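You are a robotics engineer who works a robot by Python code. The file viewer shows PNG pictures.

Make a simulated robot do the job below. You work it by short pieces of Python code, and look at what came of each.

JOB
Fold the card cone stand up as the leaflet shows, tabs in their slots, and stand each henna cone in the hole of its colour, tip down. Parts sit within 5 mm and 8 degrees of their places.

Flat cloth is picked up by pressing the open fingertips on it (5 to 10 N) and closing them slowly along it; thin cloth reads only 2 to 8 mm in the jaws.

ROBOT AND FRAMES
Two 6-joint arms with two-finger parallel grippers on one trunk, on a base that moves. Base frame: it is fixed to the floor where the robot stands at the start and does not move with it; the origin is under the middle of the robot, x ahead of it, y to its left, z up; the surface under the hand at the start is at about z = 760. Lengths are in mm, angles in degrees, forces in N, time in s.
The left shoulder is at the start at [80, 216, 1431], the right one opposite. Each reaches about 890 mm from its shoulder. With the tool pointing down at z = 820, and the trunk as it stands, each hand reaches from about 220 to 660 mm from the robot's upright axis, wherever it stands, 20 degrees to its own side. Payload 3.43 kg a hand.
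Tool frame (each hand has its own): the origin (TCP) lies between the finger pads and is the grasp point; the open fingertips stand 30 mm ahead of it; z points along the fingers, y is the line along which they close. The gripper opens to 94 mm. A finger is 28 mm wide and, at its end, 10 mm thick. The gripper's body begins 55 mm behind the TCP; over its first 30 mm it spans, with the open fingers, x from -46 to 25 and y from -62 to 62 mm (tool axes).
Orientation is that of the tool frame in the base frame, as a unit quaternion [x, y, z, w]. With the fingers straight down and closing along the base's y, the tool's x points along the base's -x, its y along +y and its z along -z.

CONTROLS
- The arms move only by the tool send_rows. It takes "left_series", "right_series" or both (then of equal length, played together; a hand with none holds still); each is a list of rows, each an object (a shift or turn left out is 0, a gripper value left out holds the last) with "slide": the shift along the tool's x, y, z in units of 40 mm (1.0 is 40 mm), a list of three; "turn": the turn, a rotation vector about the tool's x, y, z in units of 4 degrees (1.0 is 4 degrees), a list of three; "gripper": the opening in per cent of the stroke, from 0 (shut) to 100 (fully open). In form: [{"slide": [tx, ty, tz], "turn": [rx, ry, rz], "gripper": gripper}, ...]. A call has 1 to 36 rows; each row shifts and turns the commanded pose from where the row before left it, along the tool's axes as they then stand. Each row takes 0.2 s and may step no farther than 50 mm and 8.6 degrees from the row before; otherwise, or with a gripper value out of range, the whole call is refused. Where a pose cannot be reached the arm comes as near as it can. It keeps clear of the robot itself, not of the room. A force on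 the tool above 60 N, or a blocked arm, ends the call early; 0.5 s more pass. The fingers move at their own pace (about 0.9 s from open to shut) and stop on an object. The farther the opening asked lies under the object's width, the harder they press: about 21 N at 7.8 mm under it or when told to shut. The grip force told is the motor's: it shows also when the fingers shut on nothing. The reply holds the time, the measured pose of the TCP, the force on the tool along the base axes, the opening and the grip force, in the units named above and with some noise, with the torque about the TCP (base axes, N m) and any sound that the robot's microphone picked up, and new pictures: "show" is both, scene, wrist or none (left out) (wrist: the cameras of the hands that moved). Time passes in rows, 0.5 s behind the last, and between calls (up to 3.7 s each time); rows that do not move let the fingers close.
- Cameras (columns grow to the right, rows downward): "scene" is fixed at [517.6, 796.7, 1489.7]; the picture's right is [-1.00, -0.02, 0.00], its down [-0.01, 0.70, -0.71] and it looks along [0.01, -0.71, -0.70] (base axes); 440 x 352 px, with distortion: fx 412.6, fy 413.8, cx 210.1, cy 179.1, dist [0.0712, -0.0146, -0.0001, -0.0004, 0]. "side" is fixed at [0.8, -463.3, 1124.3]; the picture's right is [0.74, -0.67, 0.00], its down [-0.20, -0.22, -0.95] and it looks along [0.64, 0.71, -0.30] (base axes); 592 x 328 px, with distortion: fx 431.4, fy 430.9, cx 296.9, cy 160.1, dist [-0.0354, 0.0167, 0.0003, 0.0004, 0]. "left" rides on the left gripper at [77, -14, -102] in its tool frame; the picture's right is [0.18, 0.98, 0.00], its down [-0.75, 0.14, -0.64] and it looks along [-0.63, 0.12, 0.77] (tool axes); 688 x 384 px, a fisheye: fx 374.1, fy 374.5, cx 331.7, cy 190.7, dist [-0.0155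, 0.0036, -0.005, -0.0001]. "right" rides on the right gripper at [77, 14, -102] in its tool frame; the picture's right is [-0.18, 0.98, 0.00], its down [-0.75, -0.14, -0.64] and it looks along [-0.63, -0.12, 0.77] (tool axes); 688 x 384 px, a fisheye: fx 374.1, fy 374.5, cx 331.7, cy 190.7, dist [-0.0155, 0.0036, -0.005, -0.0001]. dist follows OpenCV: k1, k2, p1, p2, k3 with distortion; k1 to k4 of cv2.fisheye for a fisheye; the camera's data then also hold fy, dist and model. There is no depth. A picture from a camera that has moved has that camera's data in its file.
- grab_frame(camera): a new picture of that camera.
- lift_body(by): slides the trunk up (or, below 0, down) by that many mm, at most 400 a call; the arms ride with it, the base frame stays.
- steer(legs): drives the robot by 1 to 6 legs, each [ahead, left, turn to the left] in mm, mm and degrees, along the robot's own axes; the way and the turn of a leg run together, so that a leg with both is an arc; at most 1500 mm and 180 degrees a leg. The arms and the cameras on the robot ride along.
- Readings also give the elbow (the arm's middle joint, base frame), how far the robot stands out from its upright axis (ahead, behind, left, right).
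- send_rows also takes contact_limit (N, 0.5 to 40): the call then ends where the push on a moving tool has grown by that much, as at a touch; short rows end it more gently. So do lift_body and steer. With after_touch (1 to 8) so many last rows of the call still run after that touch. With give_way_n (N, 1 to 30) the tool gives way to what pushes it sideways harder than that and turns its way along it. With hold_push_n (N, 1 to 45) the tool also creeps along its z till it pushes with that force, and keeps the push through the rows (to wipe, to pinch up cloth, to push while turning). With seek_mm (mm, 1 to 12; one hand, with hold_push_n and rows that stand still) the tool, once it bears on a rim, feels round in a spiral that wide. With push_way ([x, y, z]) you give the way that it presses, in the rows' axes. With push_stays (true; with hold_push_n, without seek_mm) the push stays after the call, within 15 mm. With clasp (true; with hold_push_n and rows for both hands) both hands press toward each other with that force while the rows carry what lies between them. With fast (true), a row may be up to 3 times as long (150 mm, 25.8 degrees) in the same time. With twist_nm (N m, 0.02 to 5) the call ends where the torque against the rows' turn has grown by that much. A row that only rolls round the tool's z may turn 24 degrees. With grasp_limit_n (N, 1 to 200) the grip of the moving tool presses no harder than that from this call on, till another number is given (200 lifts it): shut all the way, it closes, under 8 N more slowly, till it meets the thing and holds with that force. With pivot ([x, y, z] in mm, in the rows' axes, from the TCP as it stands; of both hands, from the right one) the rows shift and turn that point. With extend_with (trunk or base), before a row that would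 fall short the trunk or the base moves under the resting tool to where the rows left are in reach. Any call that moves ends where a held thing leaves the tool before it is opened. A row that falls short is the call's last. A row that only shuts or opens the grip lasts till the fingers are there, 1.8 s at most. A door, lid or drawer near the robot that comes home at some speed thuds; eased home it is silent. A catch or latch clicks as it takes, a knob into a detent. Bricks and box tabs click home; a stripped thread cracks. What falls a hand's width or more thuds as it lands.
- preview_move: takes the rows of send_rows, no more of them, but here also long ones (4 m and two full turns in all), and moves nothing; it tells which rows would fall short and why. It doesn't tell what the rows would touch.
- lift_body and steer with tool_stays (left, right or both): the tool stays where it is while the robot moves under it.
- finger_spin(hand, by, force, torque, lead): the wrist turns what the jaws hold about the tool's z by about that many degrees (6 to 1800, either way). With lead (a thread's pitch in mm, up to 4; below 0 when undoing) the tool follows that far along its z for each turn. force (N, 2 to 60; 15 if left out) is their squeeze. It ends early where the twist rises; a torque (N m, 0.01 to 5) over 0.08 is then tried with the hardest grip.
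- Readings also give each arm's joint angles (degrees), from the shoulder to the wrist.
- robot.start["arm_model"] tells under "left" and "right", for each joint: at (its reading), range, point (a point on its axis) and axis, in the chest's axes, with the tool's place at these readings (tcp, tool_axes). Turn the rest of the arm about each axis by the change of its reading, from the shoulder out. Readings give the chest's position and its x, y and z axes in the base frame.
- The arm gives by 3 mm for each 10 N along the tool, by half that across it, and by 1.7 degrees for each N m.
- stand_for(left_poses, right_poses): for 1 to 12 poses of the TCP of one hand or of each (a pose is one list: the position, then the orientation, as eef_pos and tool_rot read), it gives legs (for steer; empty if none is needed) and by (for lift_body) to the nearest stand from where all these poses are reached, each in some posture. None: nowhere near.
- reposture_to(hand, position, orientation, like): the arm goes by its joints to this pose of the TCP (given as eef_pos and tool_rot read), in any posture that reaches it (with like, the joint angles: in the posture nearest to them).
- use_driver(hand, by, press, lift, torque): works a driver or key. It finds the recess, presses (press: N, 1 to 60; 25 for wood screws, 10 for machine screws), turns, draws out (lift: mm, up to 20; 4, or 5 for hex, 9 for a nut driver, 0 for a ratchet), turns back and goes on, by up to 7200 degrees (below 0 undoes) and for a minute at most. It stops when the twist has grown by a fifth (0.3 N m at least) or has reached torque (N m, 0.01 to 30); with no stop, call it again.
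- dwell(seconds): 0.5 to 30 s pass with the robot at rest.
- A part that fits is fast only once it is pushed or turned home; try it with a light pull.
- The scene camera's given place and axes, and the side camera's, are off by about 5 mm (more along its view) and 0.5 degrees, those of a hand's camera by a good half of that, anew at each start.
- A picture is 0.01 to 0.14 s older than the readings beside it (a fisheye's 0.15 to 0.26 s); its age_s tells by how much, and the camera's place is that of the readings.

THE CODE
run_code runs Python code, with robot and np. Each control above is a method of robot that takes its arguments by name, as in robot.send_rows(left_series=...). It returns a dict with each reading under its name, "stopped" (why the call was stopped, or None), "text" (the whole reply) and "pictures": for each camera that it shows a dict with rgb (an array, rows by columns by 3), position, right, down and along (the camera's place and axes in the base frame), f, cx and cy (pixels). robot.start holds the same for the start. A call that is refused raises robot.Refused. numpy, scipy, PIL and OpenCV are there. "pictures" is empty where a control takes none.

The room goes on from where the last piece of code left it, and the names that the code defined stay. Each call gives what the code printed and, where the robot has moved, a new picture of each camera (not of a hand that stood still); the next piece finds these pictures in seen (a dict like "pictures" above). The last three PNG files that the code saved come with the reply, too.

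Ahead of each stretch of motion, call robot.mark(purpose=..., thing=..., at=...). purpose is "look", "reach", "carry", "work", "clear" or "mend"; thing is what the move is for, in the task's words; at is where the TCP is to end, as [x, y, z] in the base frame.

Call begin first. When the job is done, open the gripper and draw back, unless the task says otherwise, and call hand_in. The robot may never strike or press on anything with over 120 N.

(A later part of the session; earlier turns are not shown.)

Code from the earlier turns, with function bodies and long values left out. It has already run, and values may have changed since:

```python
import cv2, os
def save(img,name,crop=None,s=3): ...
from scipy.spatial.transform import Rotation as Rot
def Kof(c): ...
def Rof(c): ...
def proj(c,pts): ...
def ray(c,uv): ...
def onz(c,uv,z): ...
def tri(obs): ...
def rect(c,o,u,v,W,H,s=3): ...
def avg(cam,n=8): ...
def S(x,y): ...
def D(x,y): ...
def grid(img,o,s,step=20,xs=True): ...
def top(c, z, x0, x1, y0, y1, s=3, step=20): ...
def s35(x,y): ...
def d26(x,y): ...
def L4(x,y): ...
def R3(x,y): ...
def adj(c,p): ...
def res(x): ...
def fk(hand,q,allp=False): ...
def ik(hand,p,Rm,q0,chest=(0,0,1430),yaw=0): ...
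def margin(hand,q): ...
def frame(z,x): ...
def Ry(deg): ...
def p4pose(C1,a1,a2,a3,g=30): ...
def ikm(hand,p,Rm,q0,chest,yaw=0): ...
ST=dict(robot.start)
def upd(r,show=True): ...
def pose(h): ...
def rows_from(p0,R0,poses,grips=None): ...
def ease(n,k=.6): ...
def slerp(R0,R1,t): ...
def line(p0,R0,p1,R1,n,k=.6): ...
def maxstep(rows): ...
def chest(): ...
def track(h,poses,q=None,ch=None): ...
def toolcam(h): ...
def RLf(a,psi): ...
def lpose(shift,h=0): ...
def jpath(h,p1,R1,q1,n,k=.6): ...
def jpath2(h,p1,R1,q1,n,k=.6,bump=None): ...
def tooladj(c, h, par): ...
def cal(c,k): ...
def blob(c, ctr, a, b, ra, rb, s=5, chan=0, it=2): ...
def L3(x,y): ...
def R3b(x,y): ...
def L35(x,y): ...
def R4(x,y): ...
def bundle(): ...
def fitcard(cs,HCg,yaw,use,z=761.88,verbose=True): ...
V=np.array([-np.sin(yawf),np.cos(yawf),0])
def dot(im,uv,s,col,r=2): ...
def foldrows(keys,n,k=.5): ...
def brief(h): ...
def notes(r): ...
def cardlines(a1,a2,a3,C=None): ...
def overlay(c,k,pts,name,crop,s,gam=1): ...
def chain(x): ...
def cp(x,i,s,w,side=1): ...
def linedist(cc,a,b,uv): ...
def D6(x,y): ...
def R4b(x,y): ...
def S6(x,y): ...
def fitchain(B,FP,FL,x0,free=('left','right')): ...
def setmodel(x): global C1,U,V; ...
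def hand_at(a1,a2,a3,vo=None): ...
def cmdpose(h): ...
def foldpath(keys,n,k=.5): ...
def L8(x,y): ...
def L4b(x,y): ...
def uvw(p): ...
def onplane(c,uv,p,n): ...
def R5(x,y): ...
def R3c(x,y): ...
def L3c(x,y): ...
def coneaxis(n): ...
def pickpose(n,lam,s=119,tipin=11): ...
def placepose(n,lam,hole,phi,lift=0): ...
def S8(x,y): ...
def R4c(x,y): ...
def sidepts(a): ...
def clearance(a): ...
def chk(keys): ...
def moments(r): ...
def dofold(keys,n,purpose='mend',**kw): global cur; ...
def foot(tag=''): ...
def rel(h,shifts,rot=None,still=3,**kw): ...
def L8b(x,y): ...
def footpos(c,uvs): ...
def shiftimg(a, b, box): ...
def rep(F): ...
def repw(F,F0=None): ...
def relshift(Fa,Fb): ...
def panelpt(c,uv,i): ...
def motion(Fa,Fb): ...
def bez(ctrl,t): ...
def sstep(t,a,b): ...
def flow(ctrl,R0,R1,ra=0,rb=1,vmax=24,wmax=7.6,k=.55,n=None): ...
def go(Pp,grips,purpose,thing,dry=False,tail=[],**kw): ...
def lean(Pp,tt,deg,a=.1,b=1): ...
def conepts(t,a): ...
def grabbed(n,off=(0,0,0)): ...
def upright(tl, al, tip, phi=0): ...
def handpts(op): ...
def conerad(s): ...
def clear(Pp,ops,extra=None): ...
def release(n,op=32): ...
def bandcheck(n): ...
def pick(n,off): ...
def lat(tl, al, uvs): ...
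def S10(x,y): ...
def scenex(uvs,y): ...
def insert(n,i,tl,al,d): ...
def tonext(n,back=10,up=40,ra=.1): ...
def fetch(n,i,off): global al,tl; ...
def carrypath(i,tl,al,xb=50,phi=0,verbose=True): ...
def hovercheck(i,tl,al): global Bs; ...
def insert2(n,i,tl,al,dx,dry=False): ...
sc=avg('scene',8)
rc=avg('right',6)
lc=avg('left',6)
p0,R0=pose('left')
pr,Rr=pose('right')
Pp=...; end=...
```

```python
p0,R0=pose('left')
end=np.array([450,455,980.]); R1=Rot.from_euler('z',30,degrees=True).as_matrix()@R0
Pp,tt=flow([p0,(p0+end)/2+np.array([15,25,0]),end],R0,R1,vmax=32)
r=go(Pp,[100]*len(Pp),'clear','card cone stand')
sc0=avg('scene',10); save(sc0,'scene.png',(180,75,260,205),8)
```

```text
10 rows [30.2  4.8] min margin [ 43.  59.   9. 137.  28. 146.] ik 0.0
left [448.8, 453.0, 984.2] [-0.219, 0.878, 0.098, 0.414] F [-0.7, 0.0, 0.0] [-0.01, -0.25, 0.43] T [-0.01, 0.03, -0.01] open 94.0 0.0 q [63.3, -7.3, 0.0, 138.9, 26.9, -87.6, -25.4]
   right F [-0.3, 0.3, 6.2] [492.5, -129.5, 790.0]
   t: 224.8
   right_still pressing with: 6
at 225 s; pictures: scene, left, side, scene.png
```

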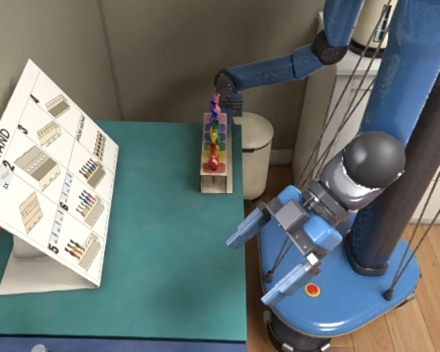

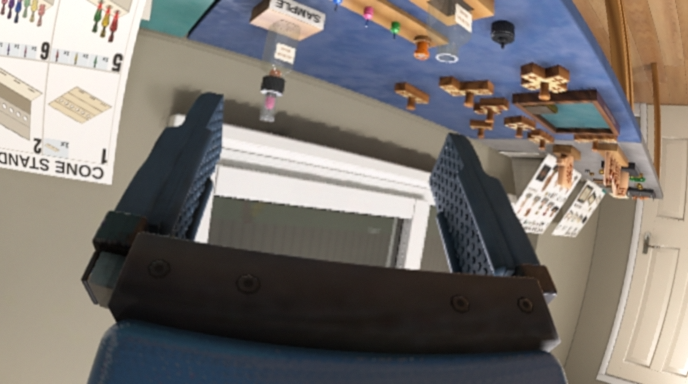

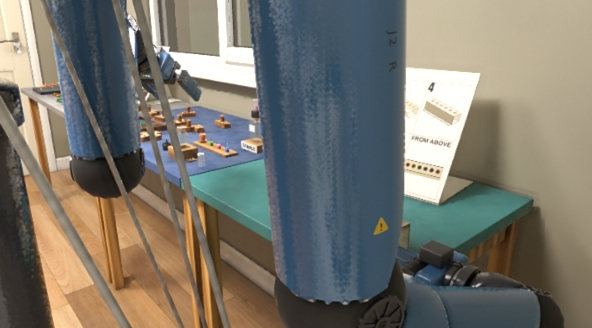

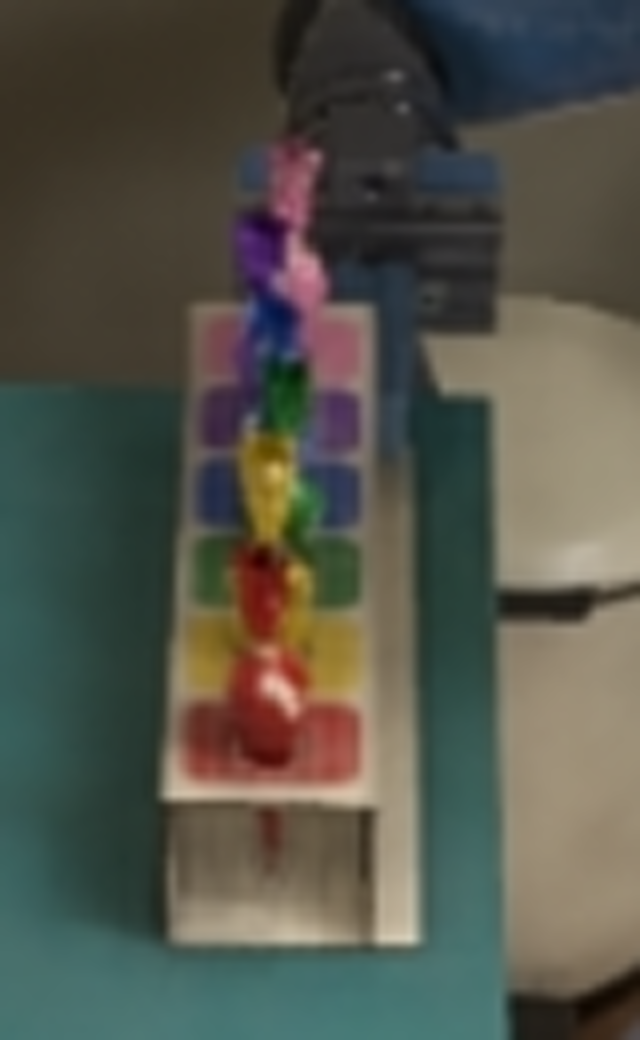

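```python
pr,Rr=pose('right')
end=np.array([478,-235,835.]); R1=Rot.from_euler('z',-18,degrees=True).as_matrix()@Rr
Pp,tt=flow([pr,pr-V*45,pr-V*70,pr-V*90,end],Rr,R1,ra=.42,rb=1,vmax=16,k=.7)
back=[float(-(p-pr)@V) for p,_ in Pp]
grips=[9 if b<58 else 100 for b in back]
rows=[{'gripper':9}]+rows_from(pr,Rr,Pp,grips)
print(np.round(back,1),grips)
pv=robot.preview_move(right_series=rows); print(pv['text'])
if 'every row is in reach' in pv['text']:
    robot.mark(purpose='clear',thing='card cone stand',at=list(map(float,end)))
    r=upd(robot.send_rows(right_series=rows),False); brief('right'); notes(r)
    sc1=avg('scene',10)
    a=sc0['rgb'][75:205,180:260]; b=sc1['rgb'][75:205,180:260]
    save(np.hstack([a,b]),'scene.png',None,7)
    rc1=avg('right',6); save(rc1,'right.png',None,2)
    save(avg('side',6),'side.png',(340,130,540,328),4)
```

```text
[  5.7  15.   27.1  41.2  56.5  71.9  85.1  94.3 100.2 103.7 105.7] [9, 9, 9, 9, 9, 100, 100, 100, 100, 100, 100]
every row is in reach
right [479.1, -232.8, 832.3] [-0.415, 0.575, 0.411, 0.573] F [-0.4, -0.2, 0.7] [-0.44, 0.0, 6.04] T [0.01, 0.02, -0.01] open 93.5 0.1 q [34.8, -12.0, 0.0, 90.3, 86.3, -105.8, -102.4]
   t: 228.0
at 228 s; pictures: scene, right, side, scene.png, right.png, side.png
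```

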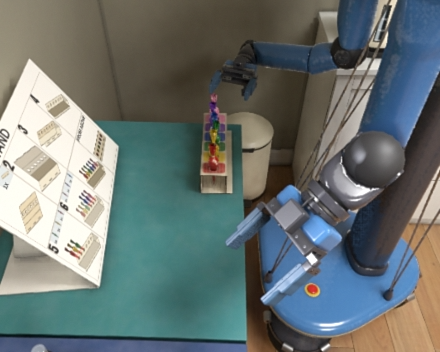

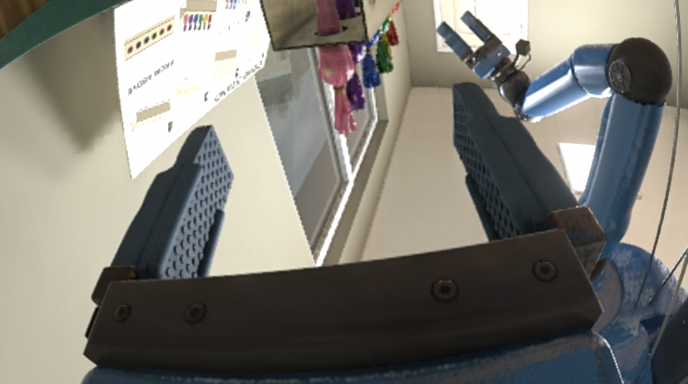

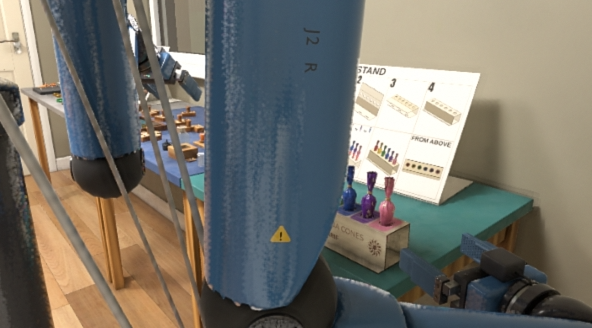

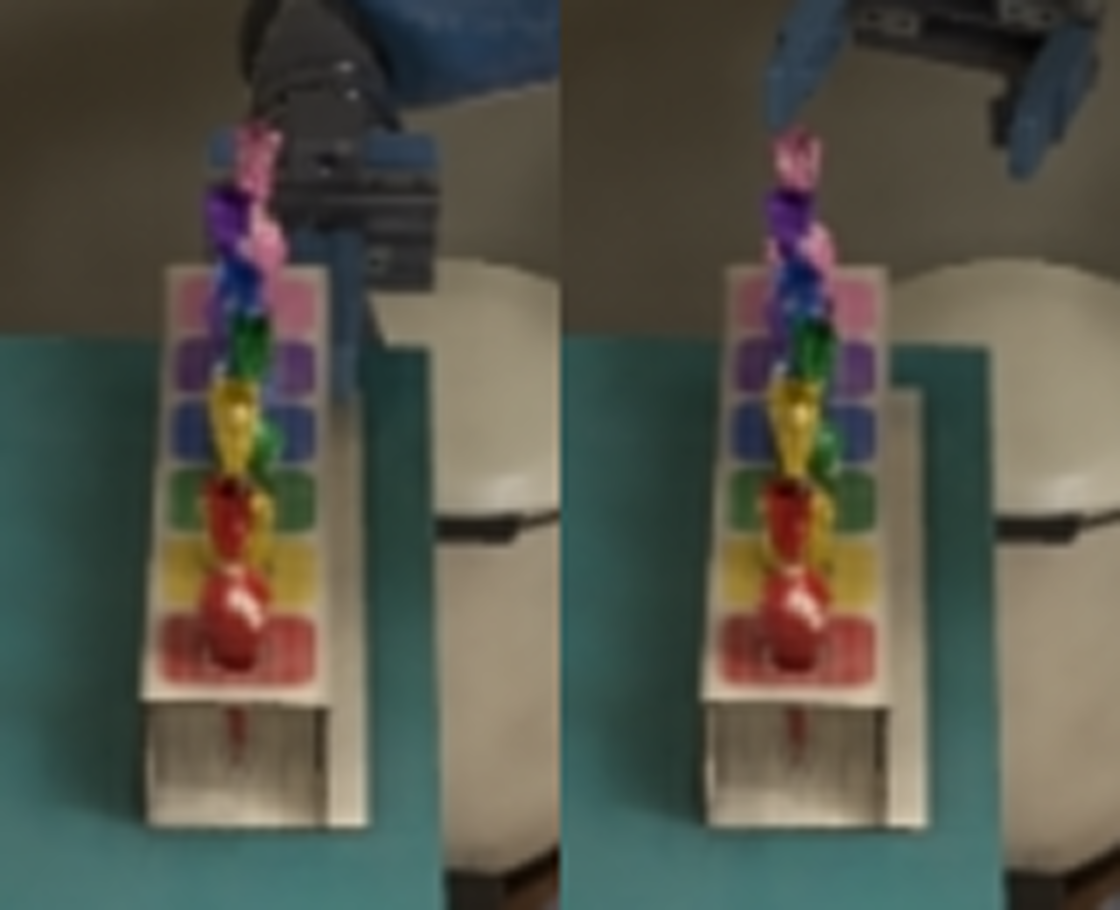

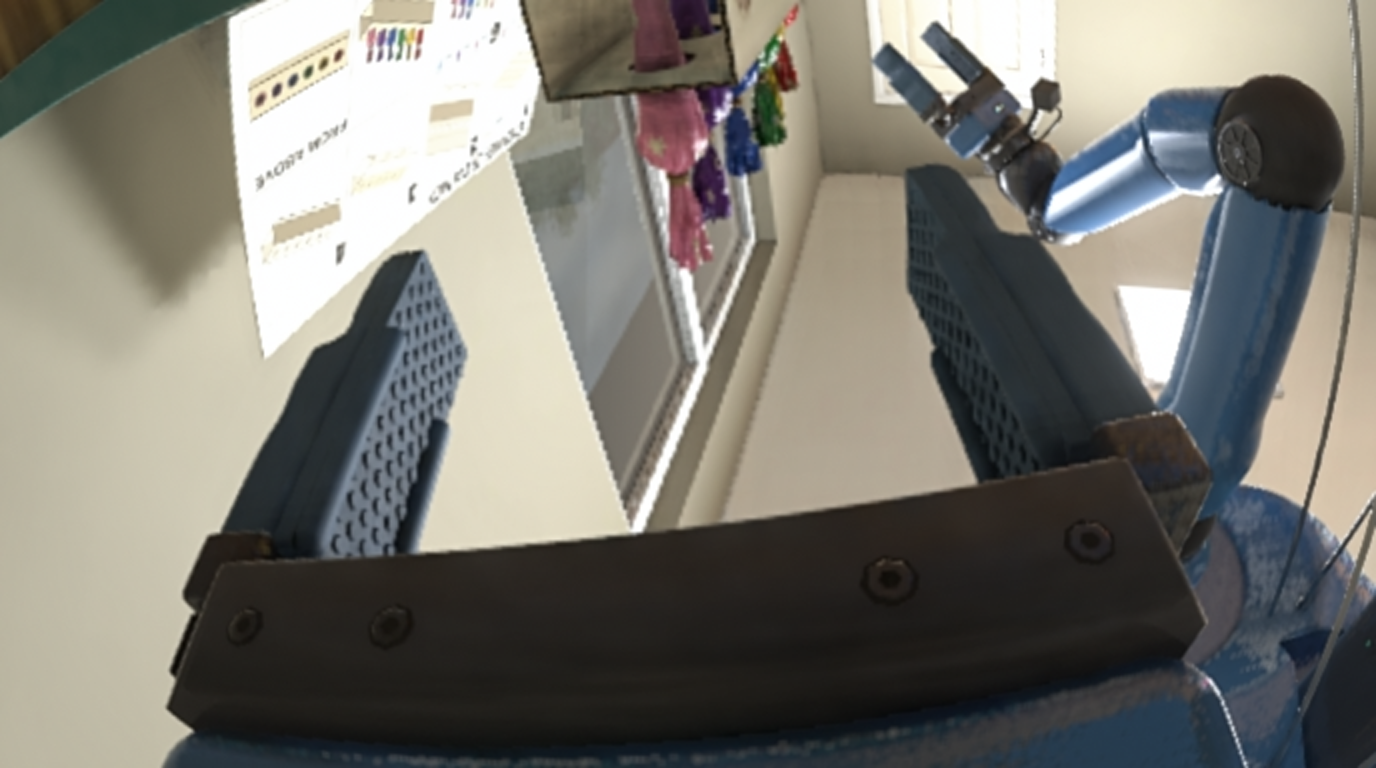

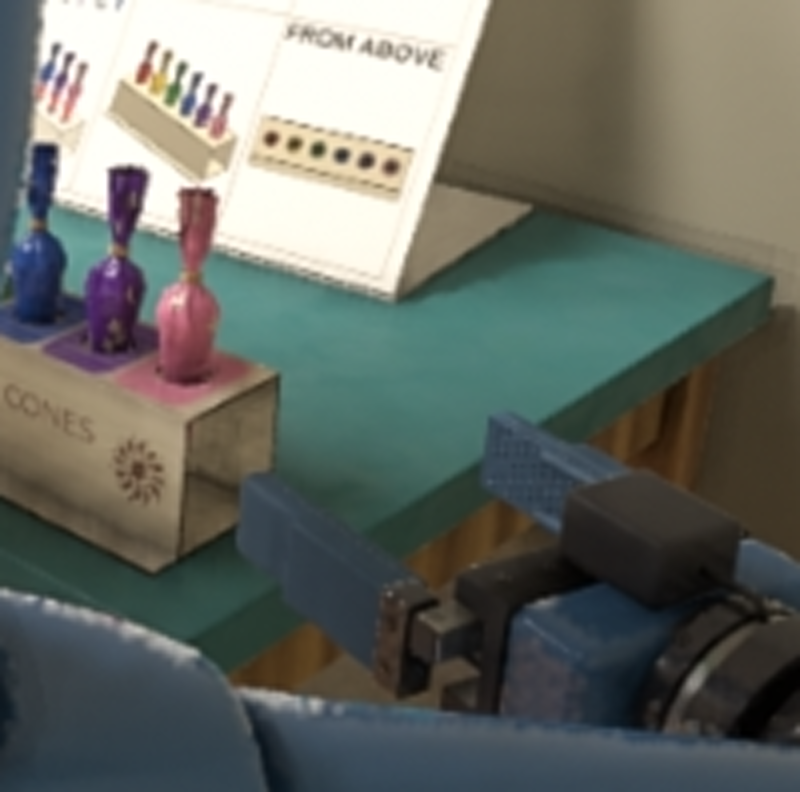

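```python
A=avg('right',12); As=avg('side',12)
r=upd(robot.dwell(seconds=5),False)
B=avg('right',12); Bs=avg('side',12); sc2=avg('scene',8)
def shift(a,b,box):
    x0,y0,x1,y1=box
    g=lambda c:cv2.GaussianBlur(cv2.cvtColor(c['rgb'],cv2.COLOR_RGB2GRAY).astype(np.float32),(0,0),.8)
    W=np.array([[1,0,x0],[0,1,y0]],np.float32)
    cc,W=cv2.findTransformECC(g(a)[y0:y1,x0:x1].copy(),g(b),W,cv2.MOTION_TRANSLATION,(3,200,1e-7),None,1)
    return round(float(W[0,2]-x0),3),round(float(W[1,2]-y0),3),round(cc,4)
for n,box in (('front top corner',(352,25,376,50)),('back top corner',(264,30,296,54)),('leaflet',(120,15,220,125)),('pink',(314,50,356,138))):
    print('wrist',n,shift(A,B,box))
for n,box in (('wall print',(345,226,384,262)),('pink',(377,175,397,225)),('leaflet',(402,130,455,182))):
    print('side',n,shift(As,Bs,box))
save(np.hstack([As['rgb'][160:285,325:425],Bs['rgb'][160:285,325:425]]),'side.png',None,6)
save(sc2,'scene.png',(180,75,260,205),7)
print(r['text'][:200]); notes(r)
```

```text
wrist front top corner (0.131, -2.279, 0.9844)
wrist back top corner (0.296, -2.795, 0.9878)
wrist leaflet (0.563, -1.277, 0.9827)
wrist pink (0.269, -2.445, 0.9807)
side wall print (0.002, -0.014, 1.0)
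side pink (-0.003, 0.005, 1.0)
side leaflet (-0.002, -0.002, 1.0)
t: 233.0
left_eef_pos: [449.3, 452.9, 984.1]
left_tool_rot: [-0.219, 0.878, 0.098, 0.414]
left_wrist_force: [1.3, -0.5, 0.2]
left_mean force: [0.04, -0.14, 0.17]
left_wrist_torque: [0.04, 0.01, 0.01]

   t: 233.0
   left_mean force: [0.04, -0.14, 0.17]
   right_mean force: [0.0, 0.09, 0.05]
at 233 s; pictures: scene, right, side, side.png, scene.png
```

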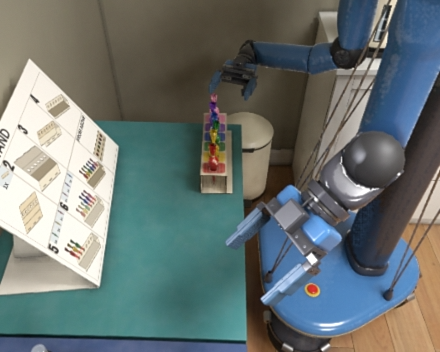

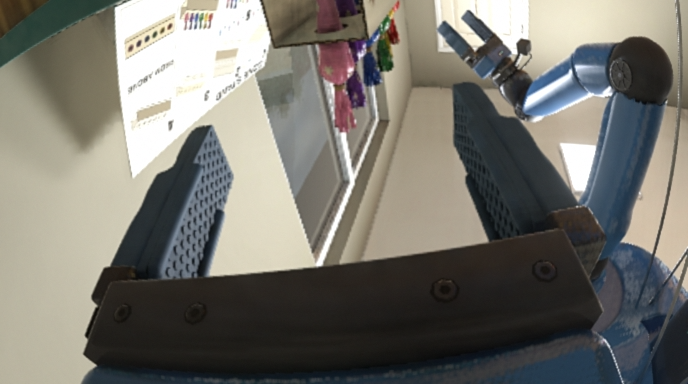

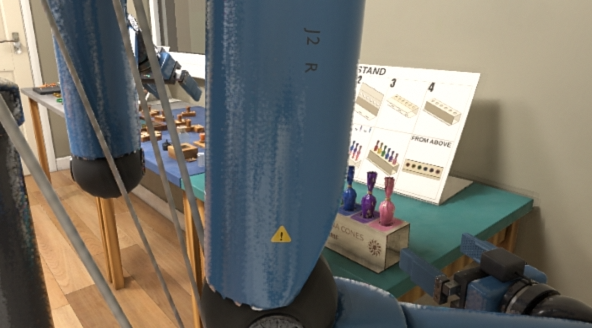

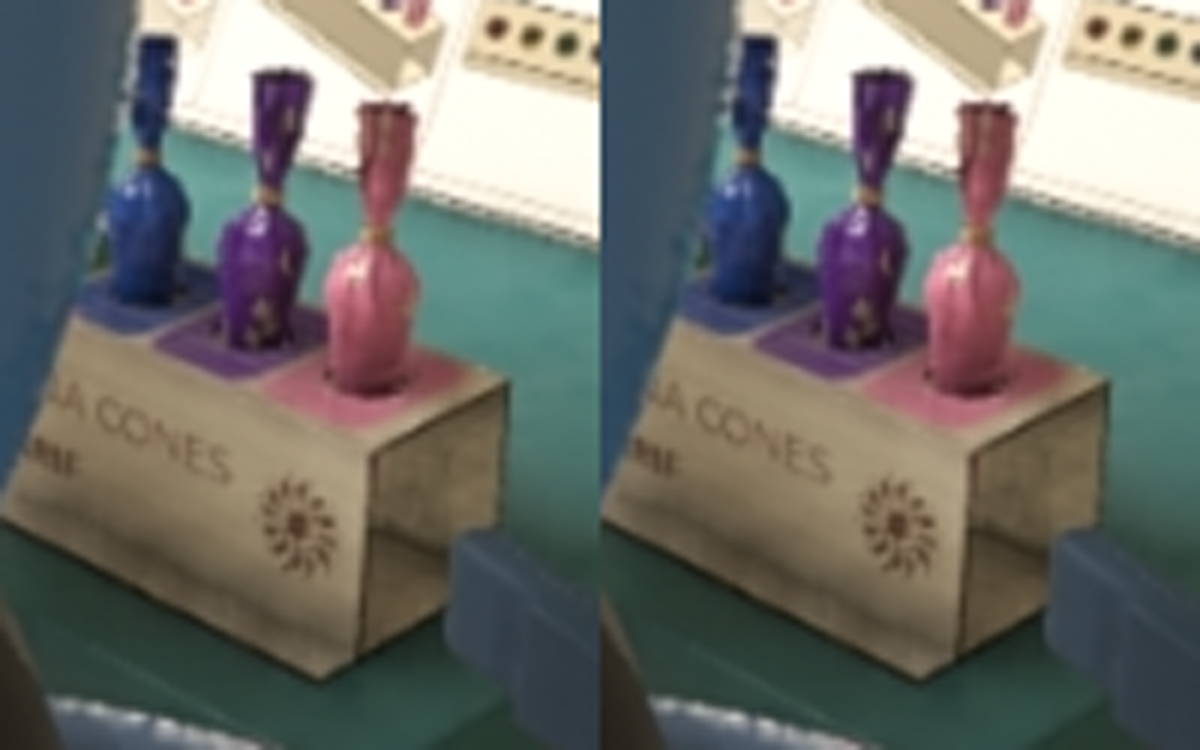

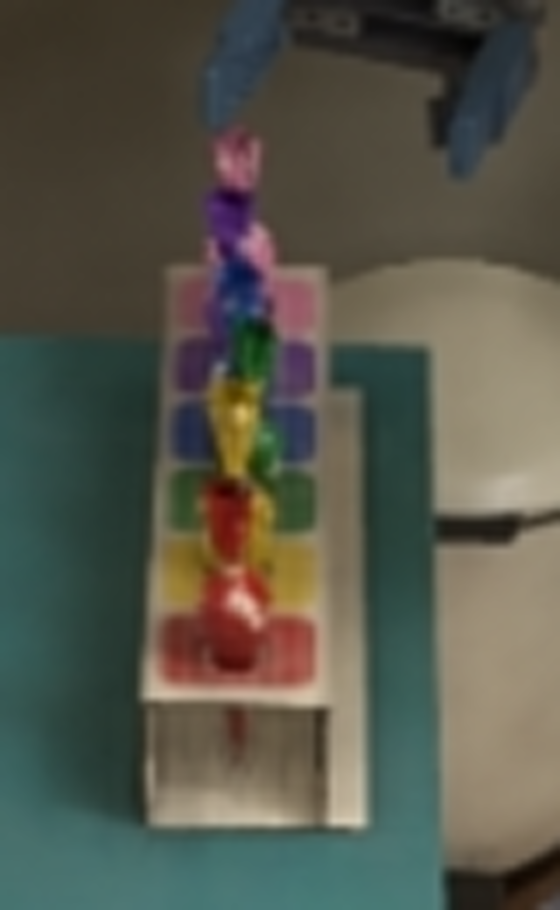

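Request:
hand_in()

```text
Handed in.
```

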